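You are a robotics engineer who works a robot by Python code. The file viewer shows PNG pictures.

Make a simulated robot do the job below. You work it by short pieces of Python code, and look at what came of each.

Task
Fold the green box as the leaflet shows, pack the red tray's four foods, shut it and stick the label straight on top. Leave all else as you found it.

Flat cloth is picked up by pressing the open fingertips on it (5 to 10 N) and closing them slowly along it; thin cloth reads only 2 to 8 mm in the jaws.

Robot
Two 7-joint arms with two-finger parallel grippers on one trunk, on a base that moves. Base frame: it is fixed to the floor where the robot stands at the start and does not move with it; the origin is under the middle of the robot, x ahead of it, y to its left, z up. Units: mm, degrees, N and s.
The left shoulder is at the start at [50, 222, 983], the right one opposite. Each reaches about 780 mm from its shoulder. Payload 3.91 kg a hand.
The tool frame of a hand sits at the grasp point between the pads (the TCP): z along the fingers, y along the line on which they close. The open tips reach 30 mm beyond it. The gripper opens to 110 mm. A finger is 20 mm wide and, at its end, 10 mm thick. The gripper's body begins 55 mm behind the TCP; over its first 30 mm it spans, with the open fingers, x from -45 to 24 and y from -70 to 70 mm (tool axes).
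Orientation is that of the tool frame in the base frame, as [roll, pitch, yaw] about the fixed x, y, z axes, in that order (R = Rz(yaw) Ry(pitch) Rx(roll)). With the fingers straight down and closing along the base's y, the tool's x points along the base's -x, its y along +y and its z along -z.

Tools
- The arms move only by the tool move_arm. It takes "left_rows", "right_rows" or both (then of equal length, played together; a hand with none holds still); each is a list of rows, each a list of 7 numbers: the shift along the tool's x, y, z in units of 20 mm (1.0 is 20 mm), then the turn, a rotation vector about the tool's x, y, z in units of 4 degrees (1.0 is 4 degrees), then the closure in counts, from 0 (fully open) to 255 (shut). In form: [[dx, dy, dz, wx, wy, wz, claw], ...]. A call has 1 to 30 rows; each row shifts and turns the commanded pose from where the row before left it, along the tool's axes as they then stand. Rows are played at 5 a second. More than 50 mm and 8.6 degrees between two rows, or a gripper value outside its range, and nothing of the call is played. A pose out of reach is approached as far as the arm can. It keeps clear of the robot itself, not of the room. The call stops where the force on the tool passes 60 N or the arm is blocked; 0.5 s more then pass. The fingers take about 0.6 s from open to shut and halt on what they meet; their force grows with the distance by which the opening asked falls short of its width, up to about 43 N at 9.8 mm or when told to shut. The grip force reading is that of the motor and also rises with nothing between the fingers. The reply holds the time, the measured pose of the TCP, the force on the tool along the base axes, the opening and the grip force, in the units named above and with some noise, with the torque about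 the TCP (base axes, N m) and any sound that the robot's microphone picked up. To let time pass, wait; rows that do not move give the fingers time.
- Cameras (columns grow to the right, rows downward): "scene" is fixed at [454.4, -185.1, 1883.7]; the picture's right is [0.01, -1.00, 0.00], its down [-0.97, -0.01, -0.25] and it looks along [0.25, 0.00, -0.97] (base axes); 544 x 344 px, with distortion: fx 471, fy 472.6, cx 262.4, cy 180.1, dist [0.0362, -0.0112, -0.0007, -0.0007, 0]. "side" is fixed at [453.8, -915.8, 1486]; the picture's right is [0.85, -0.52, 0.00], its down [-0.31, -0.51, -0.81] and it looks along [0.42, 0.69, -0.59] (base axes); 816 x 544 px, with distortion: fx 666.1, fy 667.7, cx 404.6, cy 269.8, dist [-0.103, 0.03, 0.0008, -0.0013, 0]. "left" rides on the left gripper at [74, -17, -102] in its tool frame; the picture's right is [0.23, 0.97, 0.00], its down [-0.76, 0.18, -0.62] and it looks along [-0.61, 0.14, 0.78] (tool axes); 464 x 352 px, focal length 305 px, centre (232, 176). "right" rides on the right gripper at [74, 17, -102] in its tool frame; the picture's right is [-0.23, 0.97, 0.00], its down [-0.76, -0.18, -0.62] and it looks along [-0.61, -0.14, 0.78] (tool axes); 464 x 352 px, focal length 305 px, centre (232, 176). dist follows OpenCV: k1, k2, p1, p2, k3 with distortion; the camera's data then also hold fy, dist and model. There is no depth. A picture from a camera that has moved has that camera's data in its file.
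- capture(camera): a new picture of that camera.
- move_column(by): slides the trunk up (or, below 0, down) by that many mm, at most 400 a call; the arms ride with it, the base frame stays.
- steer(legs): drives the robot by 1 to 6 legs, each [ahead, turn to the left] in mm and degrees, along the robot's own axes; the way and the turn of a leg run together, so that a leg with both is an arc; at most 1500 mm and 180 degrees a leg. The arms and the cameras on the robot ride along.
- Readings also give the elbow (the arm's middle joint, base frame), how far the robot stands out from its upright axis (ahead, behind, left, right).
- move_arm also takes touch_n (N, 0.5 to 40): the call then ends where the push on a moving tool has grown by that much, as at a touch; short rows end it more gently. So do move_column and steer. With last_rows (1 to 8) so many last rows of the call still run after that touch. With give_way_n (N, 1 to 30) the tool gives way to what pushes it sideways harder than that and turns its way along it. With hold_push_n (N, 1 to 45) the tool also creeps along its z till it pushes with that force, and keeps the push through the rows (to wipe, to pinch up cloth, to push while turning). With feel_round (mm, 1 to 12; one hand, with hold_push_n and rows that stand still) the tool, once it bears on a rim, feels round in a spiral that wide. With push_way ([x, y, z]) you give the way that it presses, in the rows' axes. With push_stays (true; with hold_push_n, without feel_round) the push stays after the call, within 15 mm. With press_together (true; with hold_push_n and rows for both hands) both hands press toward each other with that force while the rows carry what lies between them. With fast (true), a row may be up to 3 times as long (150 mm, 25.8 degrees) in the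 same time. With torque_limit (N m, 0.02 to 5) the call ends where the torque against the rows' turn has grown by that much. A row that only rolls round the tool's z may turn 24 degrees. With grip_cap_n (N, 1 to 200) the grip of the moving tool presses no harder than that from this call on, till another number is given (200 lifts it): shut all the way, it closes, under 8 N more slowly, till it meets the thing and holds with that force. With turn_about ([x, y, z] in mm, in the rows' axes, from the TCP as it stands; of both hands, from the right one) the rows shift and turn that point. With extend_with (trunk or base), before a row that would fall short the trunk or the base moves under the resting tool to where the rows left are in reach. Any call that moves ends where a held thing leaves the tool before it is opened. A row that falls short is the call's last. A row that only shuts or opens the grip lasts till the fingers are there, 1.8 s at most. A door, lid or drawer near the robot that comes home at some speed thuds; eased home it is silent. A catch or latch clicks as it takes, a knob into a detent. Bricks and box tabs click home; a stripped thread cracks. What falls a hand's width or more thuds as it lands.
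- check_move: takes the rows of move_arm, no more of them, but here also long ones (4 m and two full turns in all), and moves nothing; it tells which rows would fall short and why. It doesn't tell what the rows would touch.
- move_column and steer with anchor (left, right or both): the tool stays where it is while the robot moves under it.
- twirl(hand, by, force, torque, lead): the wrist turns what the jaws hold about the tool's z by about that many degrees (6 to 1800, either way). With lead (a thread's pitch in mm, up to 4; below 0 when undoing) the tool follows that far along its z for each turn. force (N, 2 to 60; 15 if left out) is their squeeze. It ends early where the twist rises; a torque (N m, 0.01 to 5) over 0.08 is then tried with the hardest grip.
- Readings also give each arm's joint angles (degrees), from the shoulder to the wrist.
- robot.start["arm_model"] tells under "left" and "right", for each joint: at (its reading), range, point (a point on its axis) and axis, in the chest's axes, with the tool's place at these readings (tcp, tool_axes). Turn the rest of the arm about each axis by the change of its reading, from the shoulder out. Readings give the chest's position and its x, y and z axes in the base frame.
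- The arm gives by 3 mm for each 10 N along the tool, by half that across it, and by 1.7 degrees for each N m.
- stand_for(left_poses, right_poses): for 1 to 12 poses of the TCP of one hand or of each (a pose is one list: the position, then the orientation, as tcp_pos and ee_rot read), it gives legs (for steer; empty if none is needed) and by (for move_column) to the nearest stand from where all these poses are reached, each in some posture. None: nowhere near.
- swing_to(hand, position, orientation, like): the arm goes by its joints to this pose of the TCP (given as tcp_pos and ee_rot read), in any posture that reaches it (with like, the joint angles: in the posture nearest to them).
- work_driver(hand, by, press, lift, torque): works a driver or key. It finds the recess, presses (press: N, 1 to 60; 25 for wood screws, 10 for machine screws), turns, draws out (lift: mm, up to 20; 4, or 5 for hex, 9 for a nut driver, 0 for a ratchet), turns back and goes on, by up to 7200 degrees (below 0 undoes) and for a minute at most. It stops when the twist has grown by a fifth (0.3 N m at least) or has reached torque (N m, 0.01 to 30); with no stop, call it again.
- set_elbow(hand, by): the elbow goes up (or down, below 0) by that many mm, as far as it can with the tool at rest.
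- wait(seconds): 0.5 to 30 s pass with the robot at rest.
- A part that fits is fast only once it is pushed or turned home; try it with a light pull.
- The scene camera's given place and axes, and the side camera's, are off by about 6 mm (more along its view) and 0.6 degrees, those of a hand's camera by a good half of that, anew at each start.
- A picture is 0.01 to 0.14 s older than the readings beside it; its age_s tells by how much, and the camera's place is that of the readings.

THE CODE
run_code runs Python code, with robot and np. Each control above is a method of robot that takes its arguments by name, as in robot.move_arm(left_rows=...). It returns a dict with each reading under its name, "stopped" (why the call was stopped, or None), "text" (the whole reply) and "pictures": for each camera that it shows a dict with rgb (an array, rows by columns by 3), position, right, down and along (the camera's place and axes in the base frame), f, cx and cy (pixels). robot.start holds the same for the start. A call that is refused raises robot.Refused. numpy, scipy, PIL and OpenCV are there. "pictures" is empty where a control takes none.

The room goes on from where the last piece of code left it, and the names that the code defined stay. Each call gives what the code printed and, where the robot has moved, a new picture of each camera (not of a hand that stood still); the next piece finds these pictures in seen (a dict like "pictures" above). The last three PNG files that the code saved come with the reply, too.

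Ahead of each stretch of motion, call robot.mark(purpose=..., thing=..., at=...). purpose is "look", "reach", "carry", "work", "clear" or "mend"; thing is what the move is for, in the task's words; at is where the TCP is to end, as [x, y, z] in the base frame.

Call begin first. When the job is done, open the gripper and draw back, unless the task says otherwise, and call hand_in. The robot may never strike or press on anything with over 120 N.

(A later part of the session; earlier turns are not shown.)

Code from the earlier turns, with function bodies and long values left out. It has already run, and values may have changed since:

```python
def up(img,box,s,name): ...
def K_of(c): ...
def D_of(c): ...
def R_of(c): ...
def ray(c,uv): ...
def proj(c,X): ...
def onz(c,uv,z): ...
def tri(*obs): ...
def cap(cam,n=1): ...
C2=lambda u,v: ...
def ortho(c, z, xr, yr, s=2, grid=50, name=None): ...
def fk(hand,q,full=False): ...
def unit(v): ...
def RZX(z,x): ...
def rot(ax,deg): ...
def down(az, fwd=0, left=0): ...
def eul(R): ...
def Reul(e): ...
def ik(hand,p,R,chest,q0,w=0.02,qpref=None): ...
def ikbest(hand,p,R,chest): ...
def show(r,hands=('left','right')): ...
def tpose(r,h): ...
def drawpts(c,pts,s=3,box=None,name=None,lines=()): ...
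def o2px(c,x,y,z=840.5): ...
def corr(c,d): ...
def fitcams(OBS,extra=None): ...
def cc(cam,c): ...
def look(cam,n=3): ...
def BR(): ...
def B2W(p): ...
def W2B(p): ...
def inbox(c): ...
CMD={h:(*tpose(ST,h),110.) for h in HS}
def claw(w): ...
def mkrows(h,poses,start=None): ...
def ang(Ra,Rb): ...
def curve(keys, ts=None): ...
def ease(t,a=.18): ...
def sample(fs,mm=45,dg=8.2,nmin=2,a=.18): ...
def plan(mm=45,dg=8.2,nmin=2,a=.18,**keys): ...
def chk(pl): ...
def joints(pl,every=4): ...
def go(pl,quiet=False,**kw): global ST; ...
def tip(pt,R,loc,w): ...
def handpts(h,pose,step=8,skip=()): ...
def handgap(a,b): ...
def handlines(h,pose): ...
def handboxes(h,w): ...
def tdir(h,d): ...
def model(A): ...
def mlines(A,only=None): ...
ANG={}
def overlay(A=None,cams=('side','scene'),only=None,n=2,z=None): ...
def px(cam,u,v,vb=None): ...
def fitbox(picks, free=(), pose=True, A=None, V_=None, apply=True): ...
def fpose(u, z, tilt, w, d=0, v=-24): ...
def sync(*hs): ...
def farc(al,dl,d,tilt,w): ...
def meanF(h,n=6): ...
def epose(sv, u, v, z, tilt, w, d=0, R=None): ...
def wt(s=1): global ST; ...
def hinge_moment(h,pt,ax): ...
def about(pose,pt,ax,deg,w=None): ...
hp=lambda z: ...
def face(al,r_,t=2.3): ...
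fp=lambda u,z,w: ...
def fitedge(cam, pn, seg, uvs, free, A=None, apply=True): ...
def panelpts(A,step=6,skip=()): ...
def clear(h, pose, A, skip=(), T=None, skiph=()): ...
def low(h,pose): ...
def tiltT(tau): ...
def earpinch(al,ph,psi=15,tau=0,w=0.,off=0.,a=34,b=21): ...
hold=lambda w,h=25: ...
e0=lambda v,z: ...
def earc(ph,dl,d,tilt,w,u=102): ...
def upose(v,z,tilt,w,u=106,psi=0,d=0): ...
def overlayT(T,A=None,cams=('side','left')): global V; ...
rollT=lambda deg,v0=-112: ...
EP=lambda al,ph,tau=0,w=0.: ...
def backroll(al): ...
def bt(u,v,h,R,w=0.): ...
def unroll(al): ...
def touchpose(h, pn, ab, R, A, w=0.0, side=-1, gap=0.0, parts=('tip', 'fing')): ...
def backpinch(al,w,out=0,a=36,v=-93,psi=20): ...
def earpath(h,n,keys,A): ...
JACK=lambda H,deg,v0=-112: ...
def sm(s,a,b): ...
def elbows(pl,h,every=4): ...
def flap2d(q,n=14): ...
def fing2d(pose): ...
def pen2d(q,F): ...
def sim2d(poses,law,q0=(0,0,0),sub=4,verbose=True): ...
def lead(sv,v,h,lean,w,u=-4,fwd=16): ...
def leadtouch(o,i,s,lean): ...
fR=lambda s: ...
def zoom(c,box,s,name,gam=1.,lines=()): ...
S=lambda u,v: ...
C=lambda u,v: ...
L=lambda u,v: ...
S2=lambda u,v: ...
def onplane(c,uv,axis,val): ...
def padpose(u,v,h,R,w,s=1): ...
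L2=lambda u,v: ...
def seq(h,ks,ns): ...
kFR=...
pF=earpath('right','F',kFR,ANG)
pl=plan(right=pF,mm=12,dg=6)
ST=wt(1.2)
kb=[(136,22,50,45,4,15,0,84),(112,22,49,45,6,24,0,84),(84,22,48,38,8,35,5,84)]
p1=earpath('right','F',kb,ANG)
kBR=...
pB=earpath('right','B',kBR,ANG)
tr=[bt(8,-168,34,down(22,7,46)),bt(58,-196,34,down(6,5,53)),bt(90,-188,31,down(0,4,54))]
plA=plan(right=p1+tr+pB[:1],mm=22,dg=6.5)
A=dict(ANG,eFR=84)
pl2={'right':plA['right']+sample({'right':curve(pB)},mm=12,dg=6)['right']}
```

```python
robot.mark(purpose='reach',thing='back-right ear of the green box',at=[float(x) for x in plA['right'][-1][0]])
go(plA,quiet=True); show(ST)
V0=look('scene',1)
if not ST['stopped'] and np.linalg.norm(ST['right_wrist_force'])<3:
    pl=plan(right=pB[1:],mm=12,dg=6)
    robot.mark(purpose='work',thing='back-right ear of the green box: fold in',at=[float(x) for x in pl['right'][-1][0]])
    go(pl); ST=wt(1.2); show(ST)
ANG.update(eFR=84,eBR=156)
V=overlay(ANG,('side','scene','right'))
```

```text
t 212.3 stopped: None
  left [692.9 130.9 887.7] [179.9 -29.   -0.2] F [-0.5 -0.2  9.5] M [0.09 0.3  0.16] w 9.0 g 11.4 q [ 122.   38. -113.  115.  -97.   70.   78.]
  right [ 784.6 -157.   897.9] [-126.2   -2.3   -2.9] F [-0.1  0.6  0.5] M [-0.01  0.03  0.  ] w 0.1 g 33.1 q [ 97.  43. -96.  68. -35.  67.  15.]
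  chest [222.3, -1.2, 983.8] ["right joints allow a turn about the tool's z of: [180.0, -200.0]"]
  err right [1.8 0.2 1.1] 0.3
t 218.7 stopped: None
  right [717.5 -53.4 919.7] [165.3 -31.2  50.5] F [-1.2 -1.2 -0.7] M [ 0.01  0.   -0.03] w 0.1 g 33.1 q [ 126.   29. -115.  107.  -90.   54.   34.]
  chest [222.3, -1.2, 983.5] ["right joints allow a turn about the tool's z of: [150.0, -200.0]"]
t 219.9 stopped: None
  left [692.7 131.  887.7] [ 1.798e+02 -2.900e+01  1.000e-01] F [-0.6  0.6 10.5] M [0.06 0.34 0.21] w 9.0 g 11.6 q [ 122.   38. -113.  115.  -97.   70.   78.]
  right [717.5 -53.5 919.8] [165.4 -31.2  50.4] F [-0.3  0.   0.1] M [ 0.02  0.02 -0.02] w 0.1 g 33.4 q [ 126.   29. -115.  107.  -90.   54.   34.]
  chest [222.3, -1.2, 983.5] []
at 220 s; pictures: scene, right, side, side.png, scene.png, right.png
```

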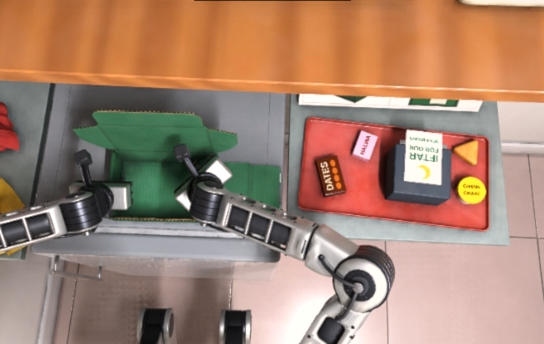

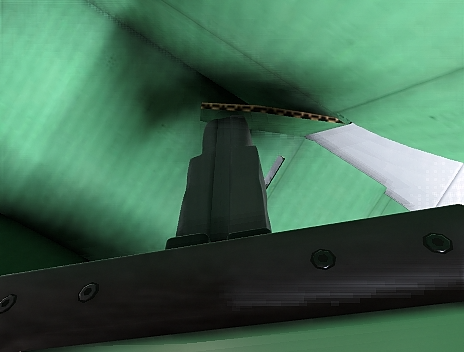

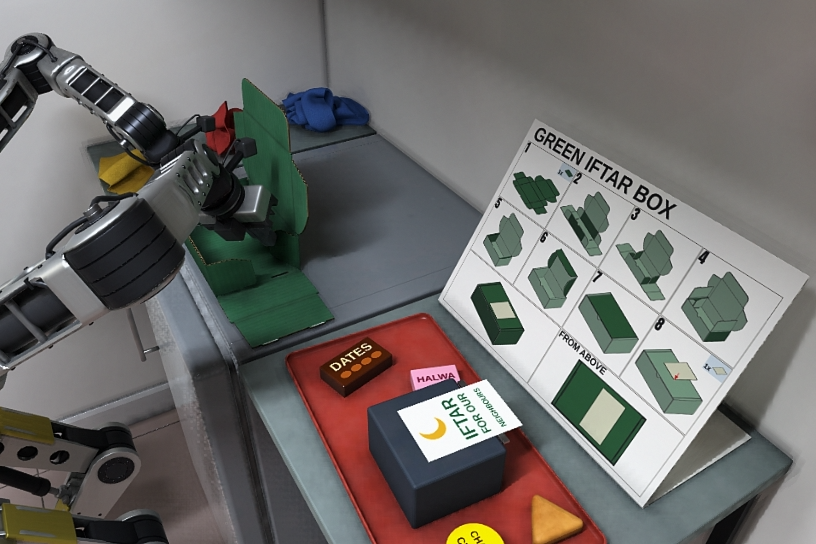

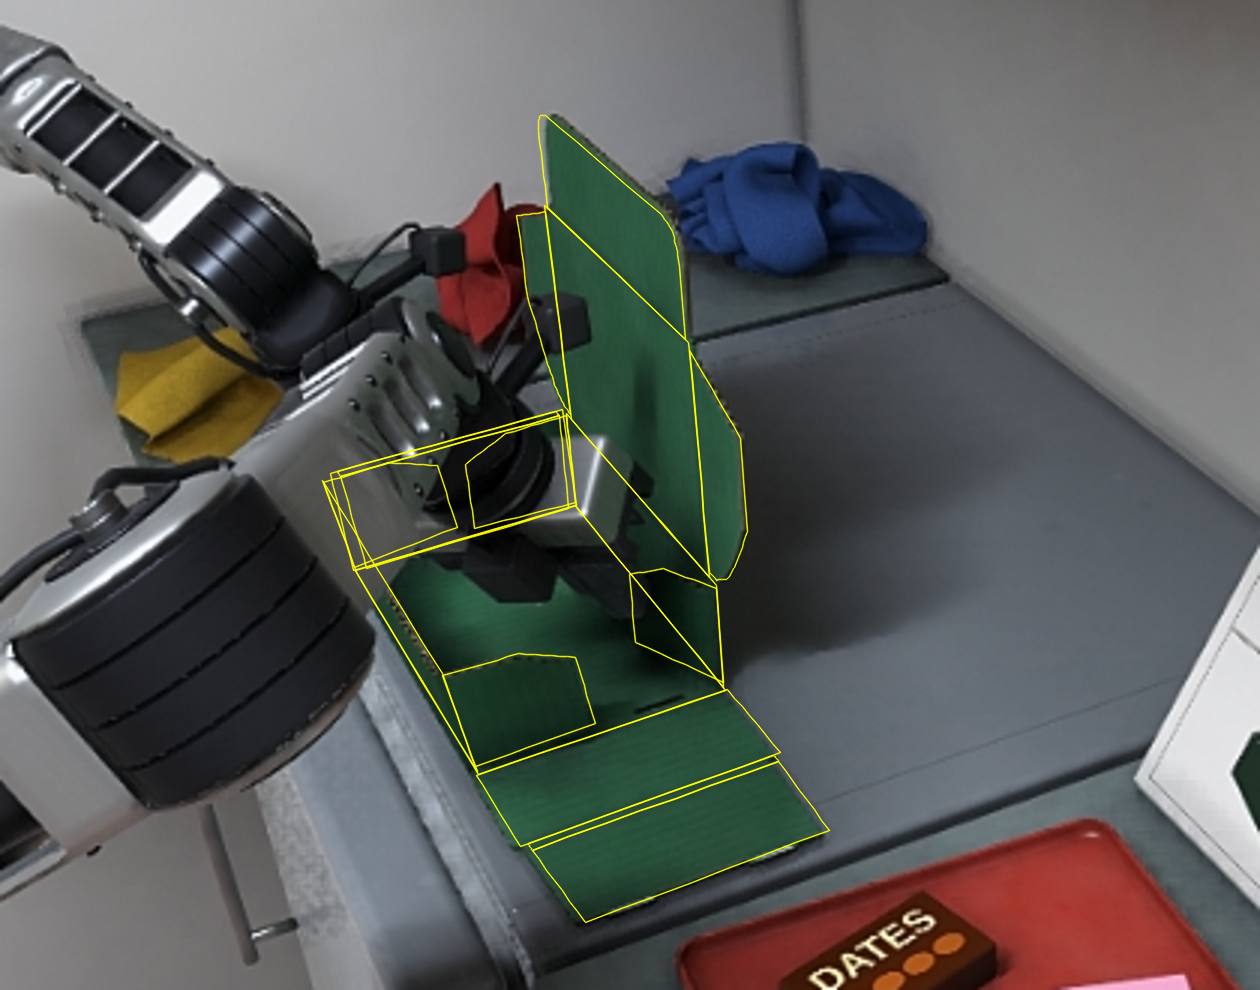

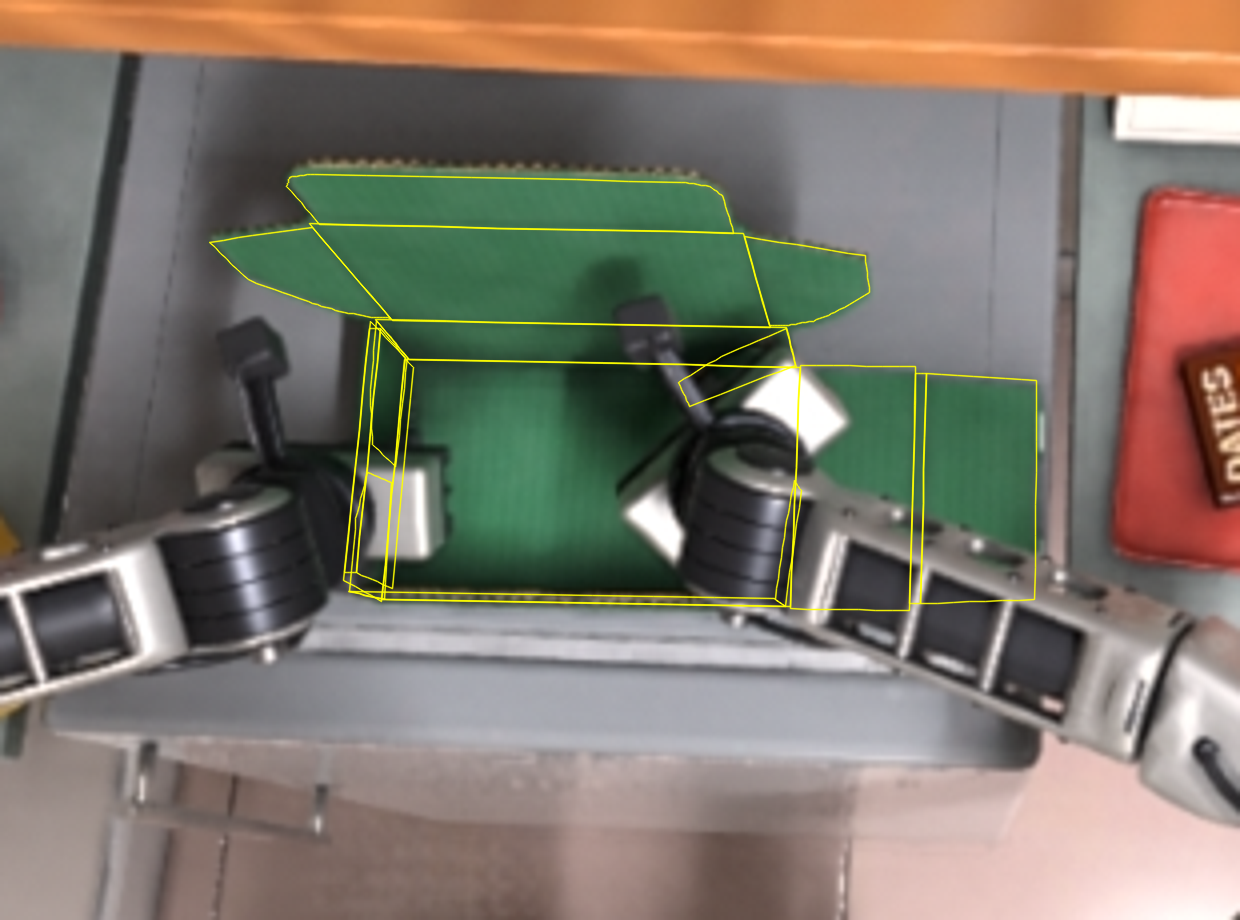

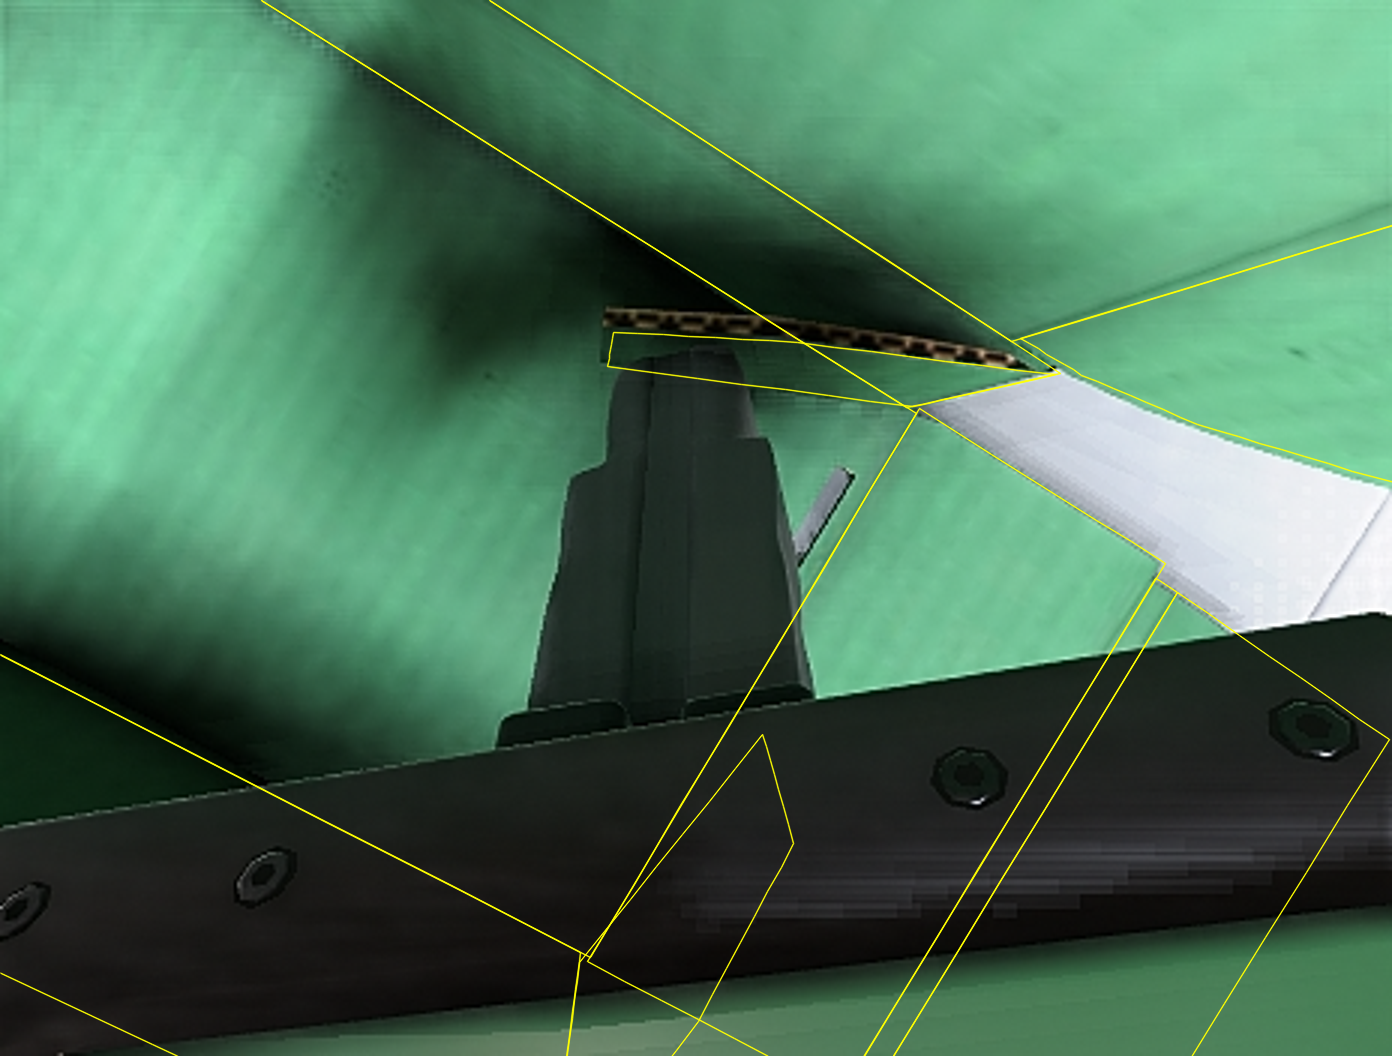

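```python
TS=look('side',6); TC=look('scene',6)
zoom(TS,(280,300,520,420),5,'a.png',.8); zoom(TS,(400,440,620,544),5,'b.png',.8); zoom(TC,(290,110,500,235),6,'c.png',.8)
```

```text
at 220 s; pictures: a.png, b.png, c.png
```

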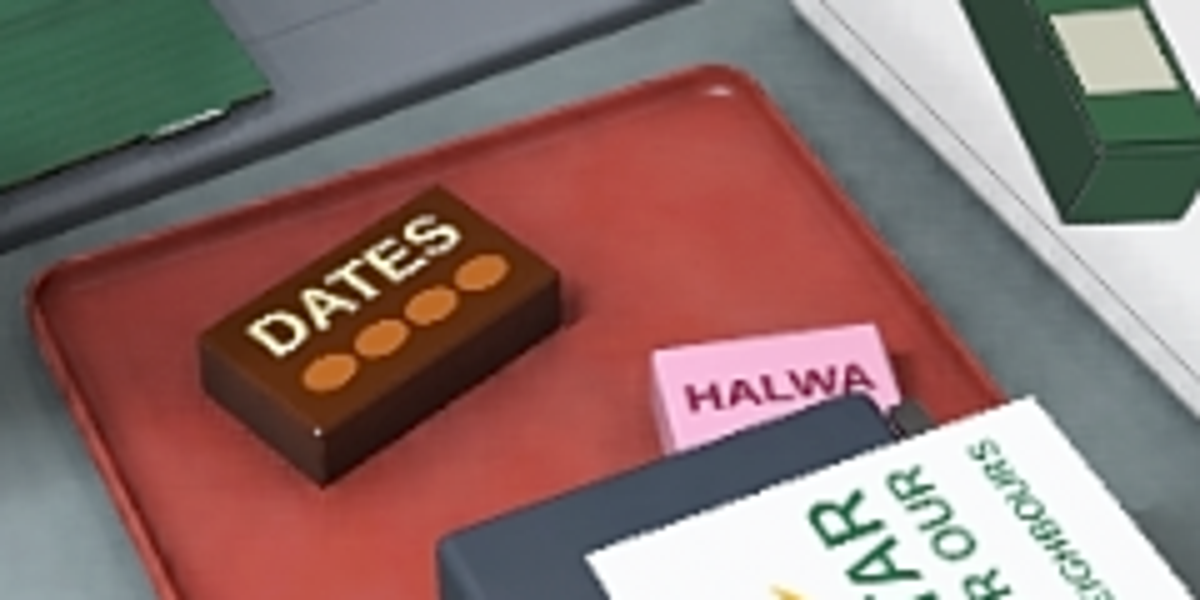

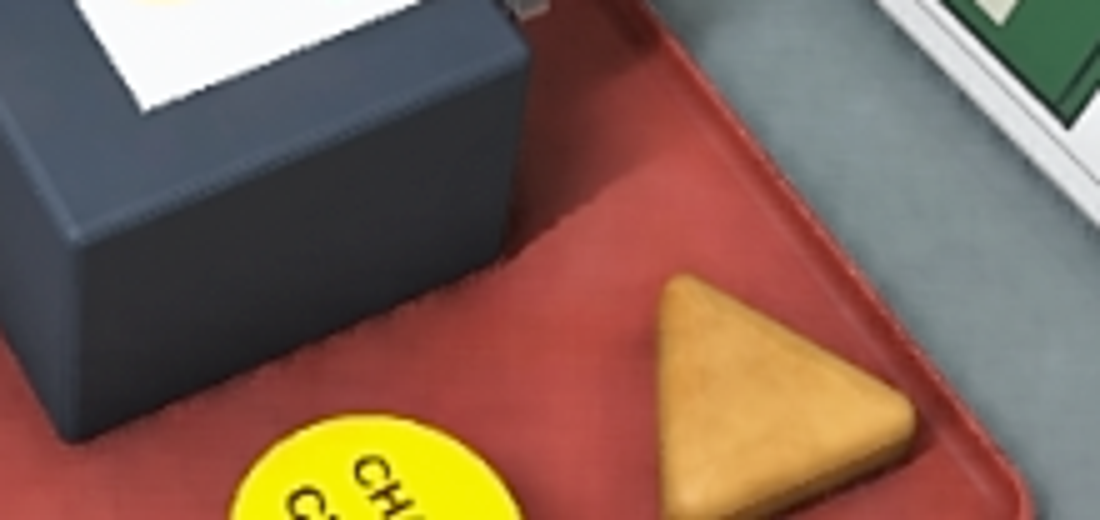

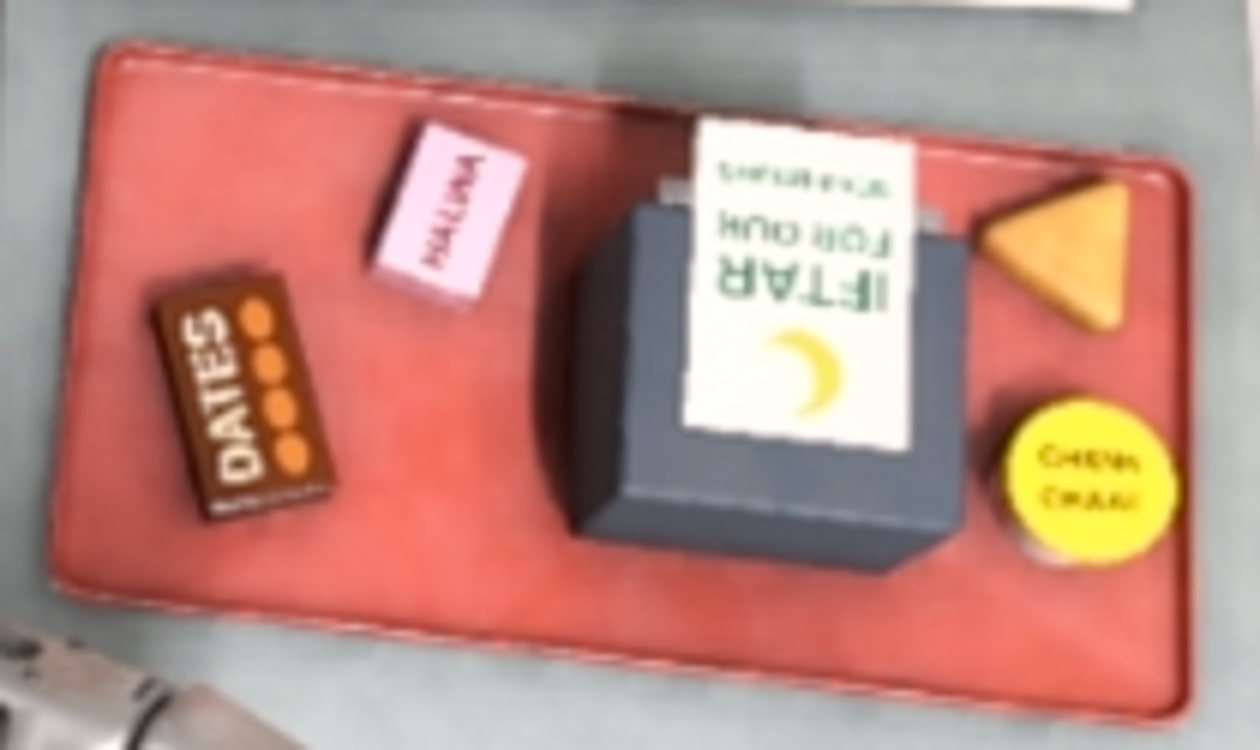

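```python
Sa=lambda u,v:np.array([280+u/5,300+v/5]); Sb=lambda u,v:np.array([400+u/5,440+v/5]); Cc=lambda u,v:np.array([290+u/6,110+v/6])
PT={}
for nm,s,c_ in [('dates NL',Sa(199,342),Cc(208,503)),('dates NR',Sa(321,432),Cc(337,483)),('dates FR',Sa(562,272),Cc(285,272)),('dates FL',Sa(438,183),Cc(160,295)),
 ('halwa NL',Sa(651,350),Cc(376,264)),('halwa FL',Sa(875,322),Cc(428,119)),
 ('label NL',Sa(585,552),Cc(683,426)),('label FL',Sa(1031,396),Cc(699,114)),('label NR',Sb(145,112),Cc(909,451)),
 ('disp NL',Sa(440,538),Cc(620,490)),('disp NR',Sb(77,240),Cc(963,524)),('disp FR',Sb(531,55),Cc(968,236)),('disp FL',Sa(868,388),Cc(636,203)),('disp foot NR',Sb(72,443),Cc(884,574)),
 ('sam L',Sb(677,275),Cc(978,238)),('sam F',Sb(915,408),Cc(1127,177)),('tray NL',Sa(28,285),Cc(52,590))]:
    X,e=tri((TS,s),(TC,c_)); PT[nm]=X; print(nm,X.round(1),np.round(e[0],1))
print('dates foot',[onz(TS,Sa(324,488),z).round(1) for z in (852,854,856)])
```

```text
dates NL [ 685.2 -325.6  872.2] 1.9
dates NR [ 694.9 -372.9  874.9] 0.2
dates FR [ 775.2 -355.1  875.8] 0.2
dates FL [ 764.3 -308.1  876.4] 0.8
halwa NL [ 780.6 -389.9  873.3] 0.5
halwa FL [ 837.5 -410.9  872.7] 0.8
label NL [ 705.7 -483.8  930. ] 0.5
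label FL [ 820.1 -495.6  928.5] 1.0
label NR [ 697.9 -561.2  930.8] 0.1
disp NL [ 682.3 -461.5  927.2] 0.1
disp NR [ 672.  -578.6  928.3] 0.9
disp FR [ 776.8 -588.8  927.1] 1.0
disp FL [ 788.5 -472.5  926.8] 0.8
disp foot NR [ 670.4 -578.   856.3] 0.5
sam L [ 798.5 -618.3  867.8] 1.2
sam F [ 819.5 -672.8  873. ] 1.3
tray NL [ 656.8 -269.8  859.1] 0.8
dates foot [array([ 695.3, -370.5,  852. ]), array([ 694.6, -372.2,  854. ]), array([ 693.8, -374. ,  856. ])]
at 220 s; pictures: none, as the robot has not moved
```

```python
HOLDL=CMD['left']
A=dict(ANG,F=84,B=87,eFR=84)
kk=[(136,40,48,40,29,21,0,0),(112,40,45,28,28,29,0,0),(86,38,44,15,26,36,4,0)]
pR=earpath('right','B',kk,A)
RS=down(0,27,42)
pR+=[bt(20,-175,50,down(4,26,40)),bt(17,-245,60,RS),bt(16,-265,42,RS),bt(16,-263,16,RS)]
fR_=curve([CMD['right']]+pR)
fL_=lambda s: JACK(HOLDL,-5.5*sm(s,.65,.95),112.5)
pl=sample({'left':fL_,'right':fR_},mm=30,dg=6.5)
A2=dict(A,eBR=85)
for i,(l,r) in enumerate(zip(pl['left'],pl['right'])):
    dg=ang(l[1],HOLDL[1]); hp_=np.vstack(list(handpts('right',r,5).values())); m=(hp_[:,1]<-300)&(hp_[:,1]>-380)&(hp_[:,0]>675)&(hp_[:,0]<785)
    print(i,W2B(r[0]+r[1][:,2]*30).round(),round(dg,1),clear('right',r,A2,T=rollT(-dg,112),skip=('eBR',) if i<10 else ()),low('right',r),hp_[m,2].min().round() if m.any() else None)
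chk(pl); elbows(pl,'right')
```

```text
0 [ 38. -69.  41.] 0.0 [(21.0, 'B', 'tip'), (23.4, 'tuck', 'cam'), (23.6, 'lid', 'cam')] (36.6, 'tip') None
1 [ 37. -71.  41.] 0.0 [(22.5, 'B', 'tip'), (23.0, 'tuck', 'cam'), (23.4, 'lid', 'cam')] (36.9, 'tip') None
2 [ 34. -75.  42.] 0.0 [(22.6, 'tuck', 'cam'), (22.9, 'lid', 'cam'), (25.1, 'B', 'tip')] (37.4, 'tip') None
3 [ 31. -79.  42.] 0.0 [(21.9, 'tuck', 'cam'), (22.2, 'lid', 'cam'), (24.6, 'fR', 'cam')] (38.2, 'tip') None
4 [ 29. -85.  42.] 0.0 [(22.3, 'fR', 'cam'), (22.3, 'lid', 'cam'), (22.9, 'eFR', 'fing')] (39.0, 'tip') None
5 [ 27. -91.  42.] 0.0 [(18.2, 'eFR', 'fing'), (23.3, 'fR', 'cam'), (30.3, 'lid', 'cam')] (38.3, 'tip') None
6 [ 25. -97.  42.] 0.0 [(14.2, 'eFR', 'fing'), (24.6, 'fR', 'cam'), (32.2, 'F', 'body')] (37.6, 'tip') None
7 [  24. -103.   42.] 0.0 [(11.5, 'eFR', 'fing'), (25.5, 'fR', 'cam'), (34.1, 'F', 'body')] (36.9, 'tip') None
8 [  24. -110.   42.] 0.0 [(10.6, 'eFR', 'fing'), (28.6, 'fR', 'cam'), (33.4, 'oR', 'tip')] (36.1, 'tip') None
9 [  26. -115.   41.] 0.0 [(11.4, 'eFR', 'fing'), (30.0, 'fR', 'cam'), (31.9, 'oR', 'tip')] (34.7, 'tip') None
10 [  28. -121.   40.] 0.0 [(-3.5, 'eBR', 'tip'), (13.7, 'eFR', 'fing'), (30.6, 'oR', 'tip')] (33.4, 'tip') None
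11 [  28. -130.   40.] 0.0 [(4.0, 'eBR', 'tip'), (19.0, 'eFR', 'fing'), (30.2, 'oR', 'tip')] (33.1, 'tip') None
12 [  25. -144.   43.] 0.0 [(16.9, 'eBR', 'tip'), (27.9, 'eFR', 'tip'), (32.5, 'oR', 'tip')] (35.6, 'tip') None
13 [  22. -163.   47.] 0.5 [(34.4, 'oR', 'tip'), (35.2, 'eBR', 'tip'), (35.3, 'sR', 'tip')] (40.1, 'tip') None
14 [  19. -184.   52.] 1.7 [(31.4, 'iR', 'tip'), (32.2, 'sR', 'tip'), (34.0, 'oR', 'tip')] (44.3, 'tip') 1007.0
15 [  18. -213.   57.] 3.3 [(26.1, 'iR', 'tip'), (43.4, 'sR', 'tip'), (47.6, 'oR', 'tip')] (49.3, 'tip') 965.0
16 [  17. -241.   60.] 4.7 [(18.1, 'iR', 'tip'), (59.9, 'sR', 'tip'), (64.9, 'oR', 'tip')] (52.4, 'tip') 938.0
17 [  16. -263.   48.] 5.4 [(15.4, 'iR', 'tip'), (72.2, 'sR', 'tip'), (78.1, 'oR', 'tip')] (40.3, 'tip') 927.0
18 [  16. -265.   32.] 5.5 [(7.7, 'iR', 'tip'), (70.7, 'sR', 'tip'), (76.7, 'oR', 'tip')] (24.2, 'tip') 911.0
19 [  16. -264.   20.] 5.5 [(12.5, 'iR', 'tip'), (69.4, 'sR', 'tip'), (75.3, 'oR', 'tip')] (12.7, 'tip') 899.0
20 [  16. -263.   16.] 5.5 [(14.7, 'iR', 'tip'), (69.1, 'sR', 'tip'), (74.9, 'oR', 'tip')] (8.5, 'tip') 895.0
21 rows: every row is in reach
right 0 elbow [ 495. -352. 1135.] wrist [ 618.  -98. 1076.] [ 126.   29. -115.  107.  -90.   54.   35.] 0.0
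right 4 elbow [ 482. -386. 1121.] wrist [ 615. -134. 1074.] [ 125.   36. -115.  111.  -88.   50.   42.] 0.0
right 8 elbow [ 459. -428. 1095.] wrist [ 615. -187. 1062.] [ 123.   47. -114.  114.  -85.   44.   50.] 0.0
right 12 elbow [ 433. -461. 1066.] wrist [ 623. -244. 1052.] [ 120.   56. -113.  113.  -75.   41.   52.] 0.0
right 16 elbow [ 367. -502. 1030.] wrist [ 611. -350. 1058.] [ 120.   73. -111.  110.  -62.   49.   40.] 0.0
right 20 elbow [ 355. -508. 1014.] wrist [ 610. -373. 1014.] [ 115.   76. -113.  110.  -62.   45.   33.] 0.0
at 220 s; pictures: scene, side
```

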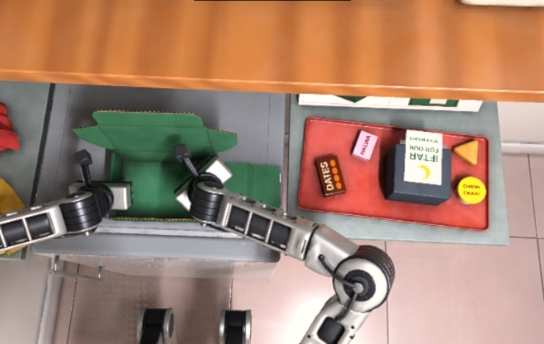

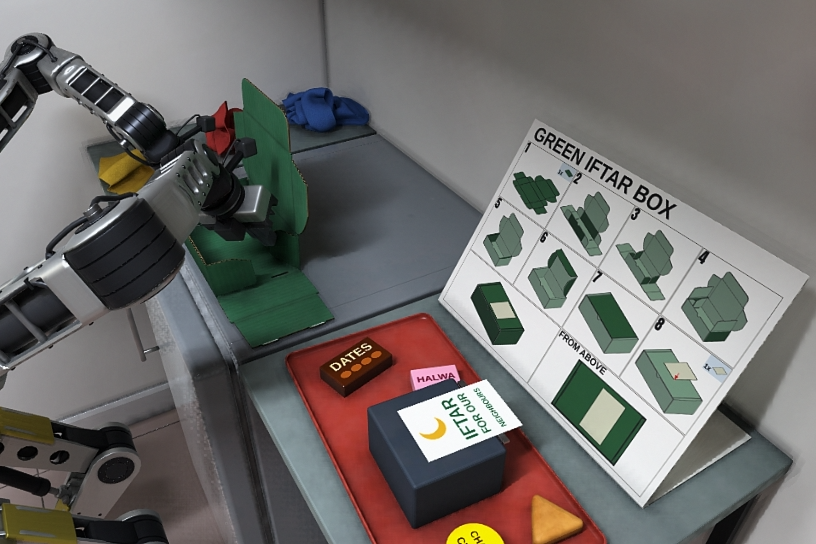

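```python
robot.mark(purpose='reach',thing='right end flap of the green box',at=[float(x) for x in pl['right'][-1][0]])
go(pl)
ANG.update(F=84,B=87,eFR=84,eBR=85,oR=0)
overlayT(rollT(-5.5,112),ANG,('side','scene','right'))
```

```text
err left [0.6 1.  6.2] 0.8
  err right [ 0.4 -1.1  1.1] 0.4
t 224.6 stopped: None
  left [693.4 134.2 888.8] [173.6 -28.9   2.7] F [ 0.5  1.6 12.5] M [ 0.1   0.79 -0.04] w 9.0 g 11.7 q [ 121.   42. -112.  116.  -97.   66.   77.]
  right [ 695.9 -260.2  889.6] [-135.1  -19.9  -18.3] F [-0.3 -0.9  0. ] M [-0.01  0.    0.03] w 0.1 g 33.4 q [ 114.   77. -111.  109.  -62.   46.   33.]
  chest [222.3, -1.1, 983.6] ["left joints allow a turn about the tool's z of: [250.0, -90.0]", "right joints allow a turn about the tool's z of: [150.0, -200.0]"]
at 225 s; pictures: scene, right, left, side, side.png, scene.png, right.png
```

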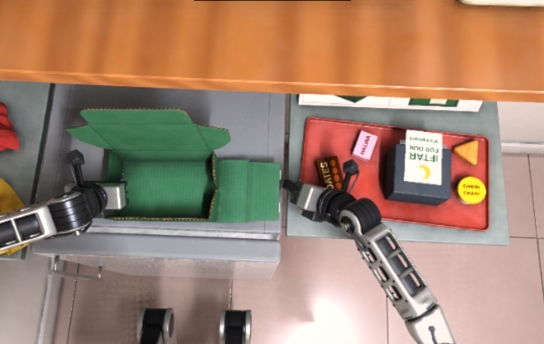

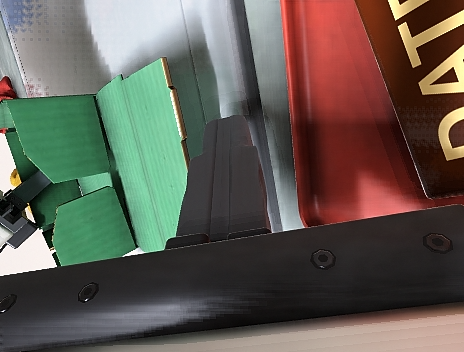

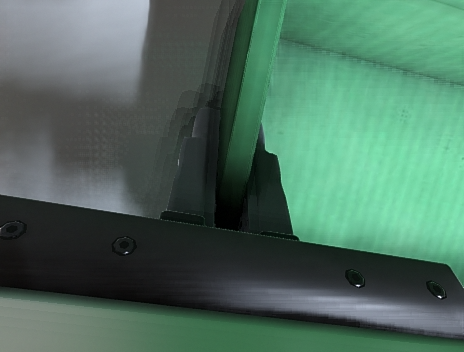

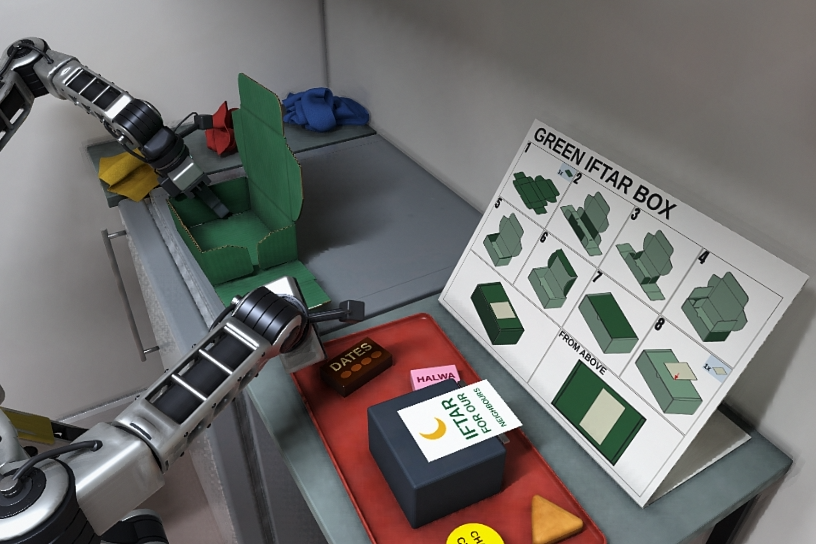

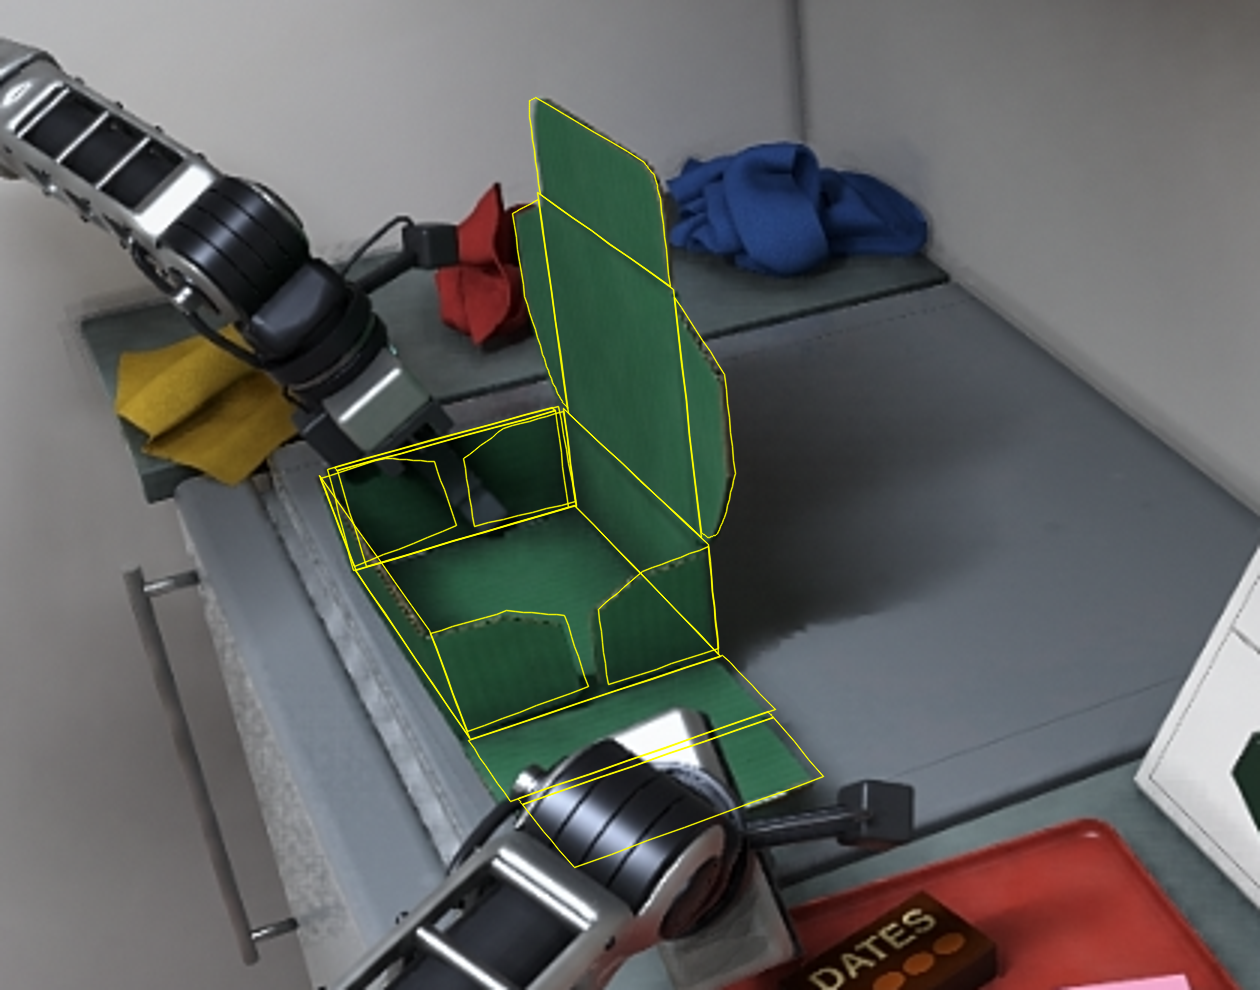

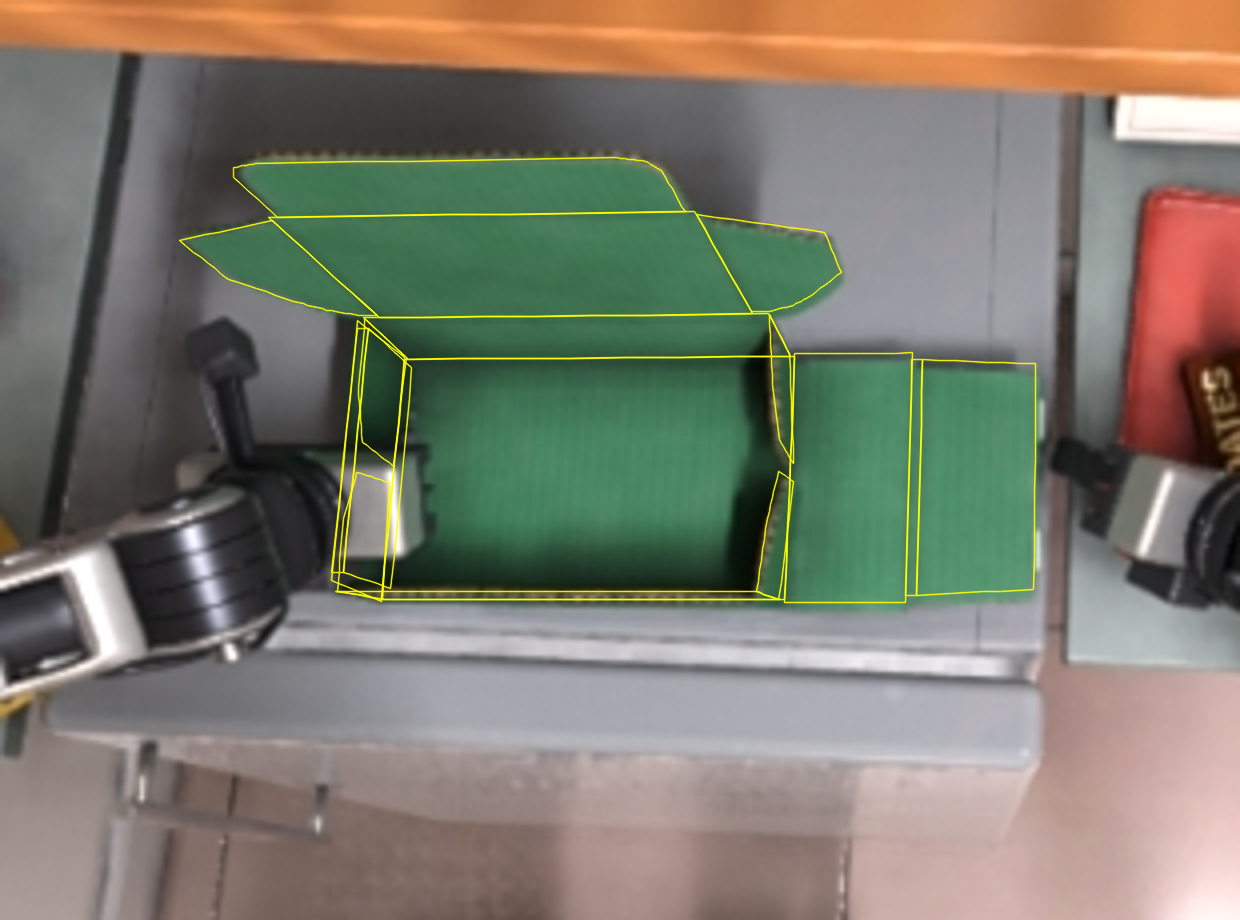

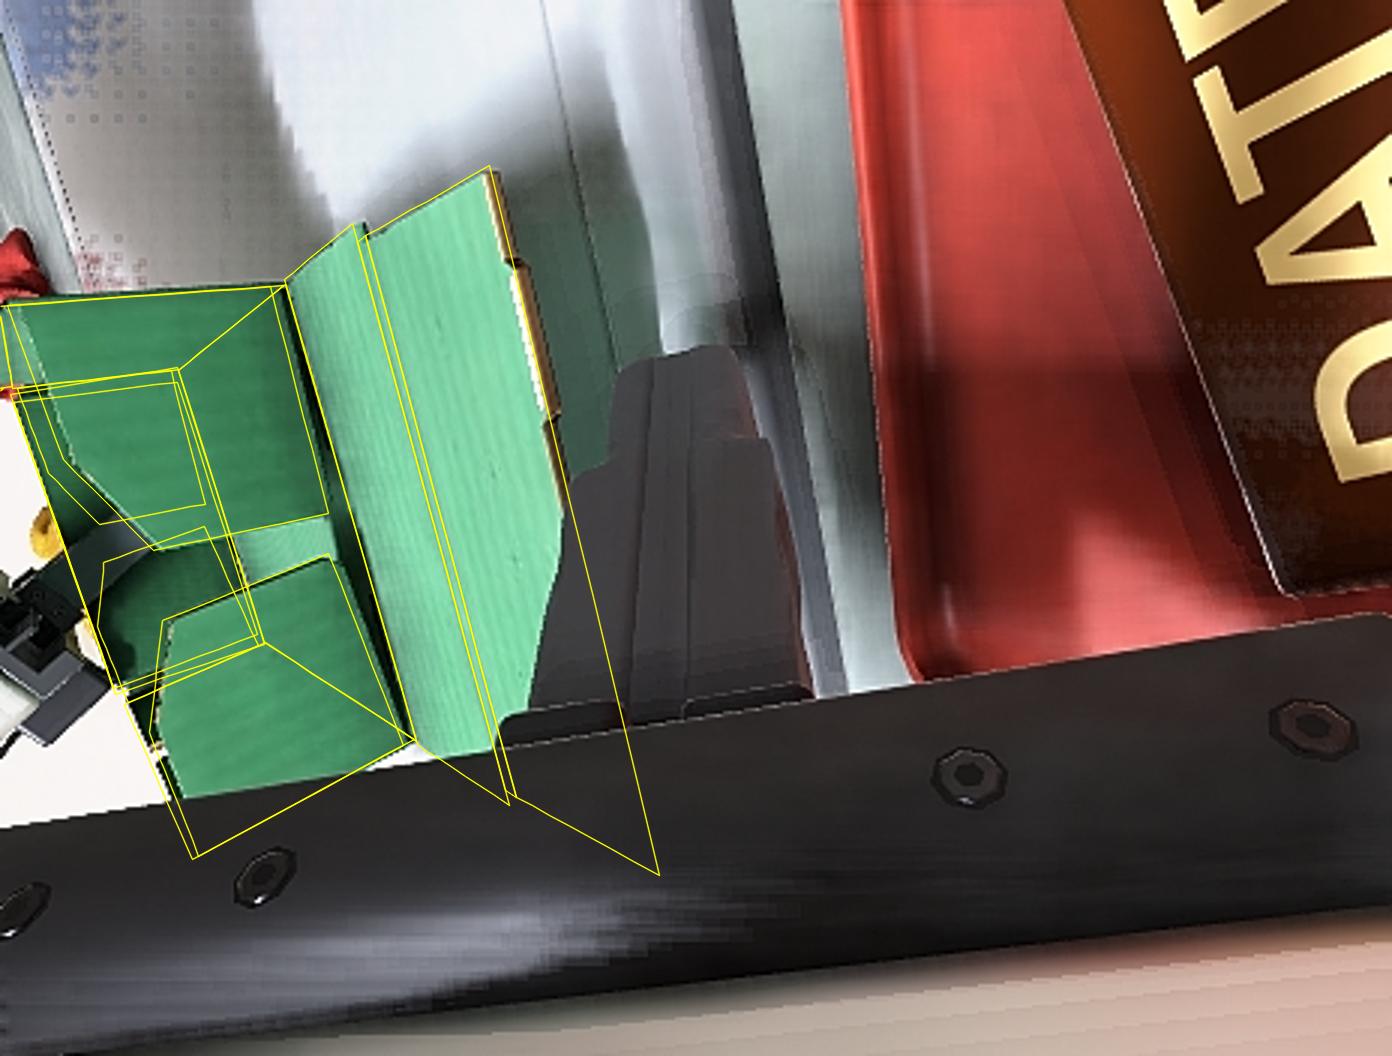

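```python
ks=[(248,19,42,0,16,27),(239,23,43,0,16,27),(225,48,47,0,16,27),(196,80,49,0,16,27),(166,92,47,6,16,27),(135,99,42,28,17,28),(111,101,34,42,18,28),(88,102,26,50,18,29),(70,90,17,55,19,29),(62,71,9,54,19,30)]
st=[None,None,(22,12),(42,12),(59,12),(77,13),(89,16),(90,45),(90,72),(90,100)]
kR=[lead(-1,v,h,l,w,u,f) for v,h,l,w,u,f in ks]
for p_,s_ in zip(kR,st):
    if s_:
        A=dict(ANG,oR=s_[0],iR=s_[1],eFR=86,eBR=86)
        print(s_,clear('right',p_,A,skip=('iR',)),clear('right',p_,A,skip=[k for k in model(A) if k!='iR'])[0],clear('right',p_,A,skip=[k for k in model(A) if k!='iR'],skiph=('tip','fing'))[0],round(handgap(HOLDL,p_)))
ts=[0,1.3,2.3,3.8,5.6,7.1,8.7,10.2,11.8,13.5,15.2]
fR_=curve([CMD['right']]+kR,ts=ts)
fL_=lambda s: JACK(HOLDL,-5.5+6.5*sm(s,2.3/15.2,4.8/15.2),112.5)
N=36; pl={'left':[fL_(ease(i/N,.08)) for i in range(1,N+1)],'right':[fR_(ease(i/N,.08)) for i in range(1,N+1)]}
print(max(np.linalg.norm(a[0]-b[0]) for a,b in zip(pl['right'][:-1],pl['right'][1:])),max(ang(a[1],b[1]) for a,b in zip(pl['right'][:-1],pl['right'][1:])),[low('right',p_)[0] for p_ in pl['right'][:7]])
chk(pl); joints({'right':pl['right']},6)
```

```text
(22, 12) [(43.4, 'sR', 'tip'), (49.6, 'oR', 'tip'), (101.2, 'eBR', 'tip')] (-1.0, 'iR', 'tip') (43.7, 'iR', 'body') 284
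(42, 12) [(37.7, 'sR', 'tip'), (43.8, 'oR', 'tip'), (70.9, 'fR', 'tip')] (-1.1, 'iR', 'tip') (40.0, 'iR', 'body') 252
(59, 12) [(26.6, 'sR', 'tip'), (32.3, 'oR', 'tip'), (52.7, 'fR', 'tip')] (-1.0, 'iR', 'tip') (34.7, 'iR', 'body') 222
(77, 13) [(21.6, 'sR', 'tip'), (27.7, 'oR', 'tip'), (41.8, 'eBR', 'tip')] (0.7, 'iR', 'tip') (35.1, 'iR', 'body') 191
(89, 16) [(20.8, 'sR', 'tip'), (27.0, 'oR', 'tip'), (35.4, 'eBR', 'tip')] (-0.4, 'iR', 'tip') (38.5, 'iR', 'body') 168
(90, 45) [(21.6, 'oR', 'tip'), (21.7, 'sR', 'tip'), (27.4, 'eBR', 'tip')] (-1.1, 'iR', 'tip') (52.4, 'iR', 'body') 145
(90, 72) [(11.1, 'oR', 'tip'), (11.3, 'sR', 'tip'), (16.9, 'eBR', 'tip')] (-0.6, 'iR', 'tip') (60.1, 'iR', 'body') 127
(90, 100) [(4.9, 'oR', 'tip'), (5.1, 'eBR', 'tip'), (6.5, 'sR', 'tip')] (1.5, 'iR', 'tip') (46.9, 'iR', 'body') 116
11.670729628186375 2.649152005065438 [8.5, 8.3, 8.2, 8.2, 8.7, 10.8, 14.3]
36 rows: every row is in reach
right 0 [ 696. -258.  888.] 0.0 [ 114.   77. -111.  110.  -62.   46.   33.]
right 6 [ 695. -237.  894.] 0.0 [ 114.   75. -111.  111.  -63.   43.   37.]
right 12 [ 695. -203.  943.] 0.0 [ 117.   71. -108.  112.  -59.   43.   44.]
right 18 [ 695. -154.  958.] 0.0 [ 122.   62. -110.  114.  -69.   42.   59.]
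right 24 [ 696. -117.  963.] 0.0 [ 128.   50. -112.  113.  -77.   49.   71.]
right 30 [697. -86. 958.] 0.0 [ 132.   36. -114.  110.  -81.   57.   76.]
right 35 [696. -76. 944.] 0.0 [ 132.   30. -116.  109.  -84.   60.   79.]
at 225 s; pictures: scene, side
```

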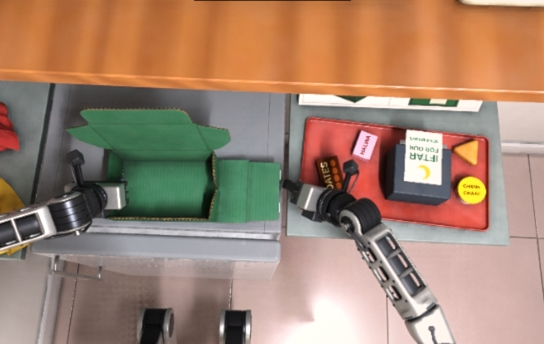

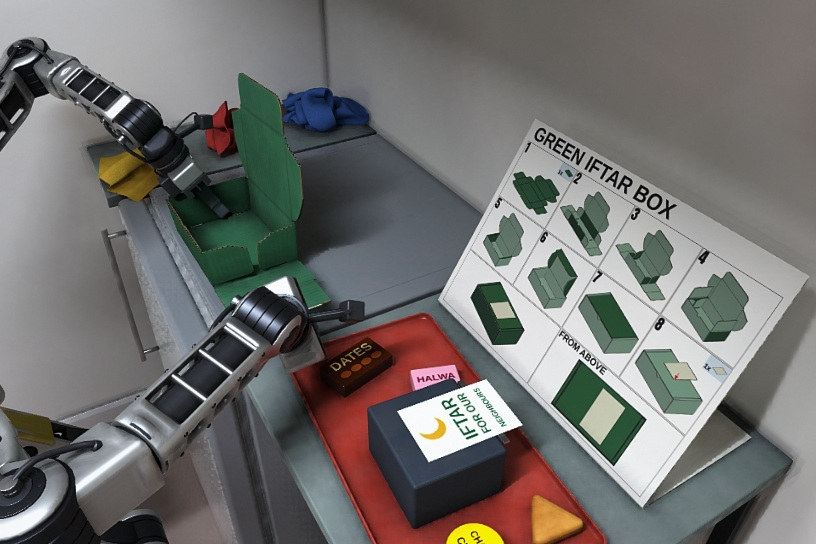

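```python
N=30; pl={'left':[fL_(ease(i/N,.08)) for i in range(1,N+1)],'right':[fR_(ease(i/N,.08)) for i in range(1,N+1)]}
m=min(clear('right',p_,ANG,skip=[k for k in model(ANG) if k not in('lid','tuck','fR','B','F')])[0] for p_ in pl['right']); print(m); assert m[0]>8
robot.mark(purpose='work',thing='right end wall of the green box: fold up and roll the inner wall over',at=[float(x) for x in pl['right'][-1][0]])
go(pl)
ANG.update(oR=89,iR=100,eFR=88,eBR=88)
V=overlay(ANG,('side','scene','right'))
```

```text
(41.5, 'tuck', 'cam')
  err left [0.6 1.4 5.8] 1.0
  err right [ 1.6 -0.2  2. ] 0.2
t 231.0 stopped: None
  left [693.4 130.9 888. ] [-179.4  -29.    -0.2] F [ 0.3  2.6 11.7] M [0.   0.39 0.15] w 9.0 g 11.6 q [ 123.   37. -114.  115.  -97.   70.   78.]
  right [697.9 -76.1 946.3] [-169.8  -29.7   -4.8] F [ 0.9 -0.5  1.5] M [ 0.05 -0.03 -0.03] w 54.2 g 0.3 q [ 134.   29. -118.  109.  -83.   59.   79.]
  chest [222.5, 0.5, 982.5] ["left joints allow a turn about the tool's z of: [250.0, -90.0]", "right joints allow a turn about the tool's z of: [110.0, -250.0]"]
at 231 s; pictures: scene, right, left, side, side.png, scene.png, right.png
```

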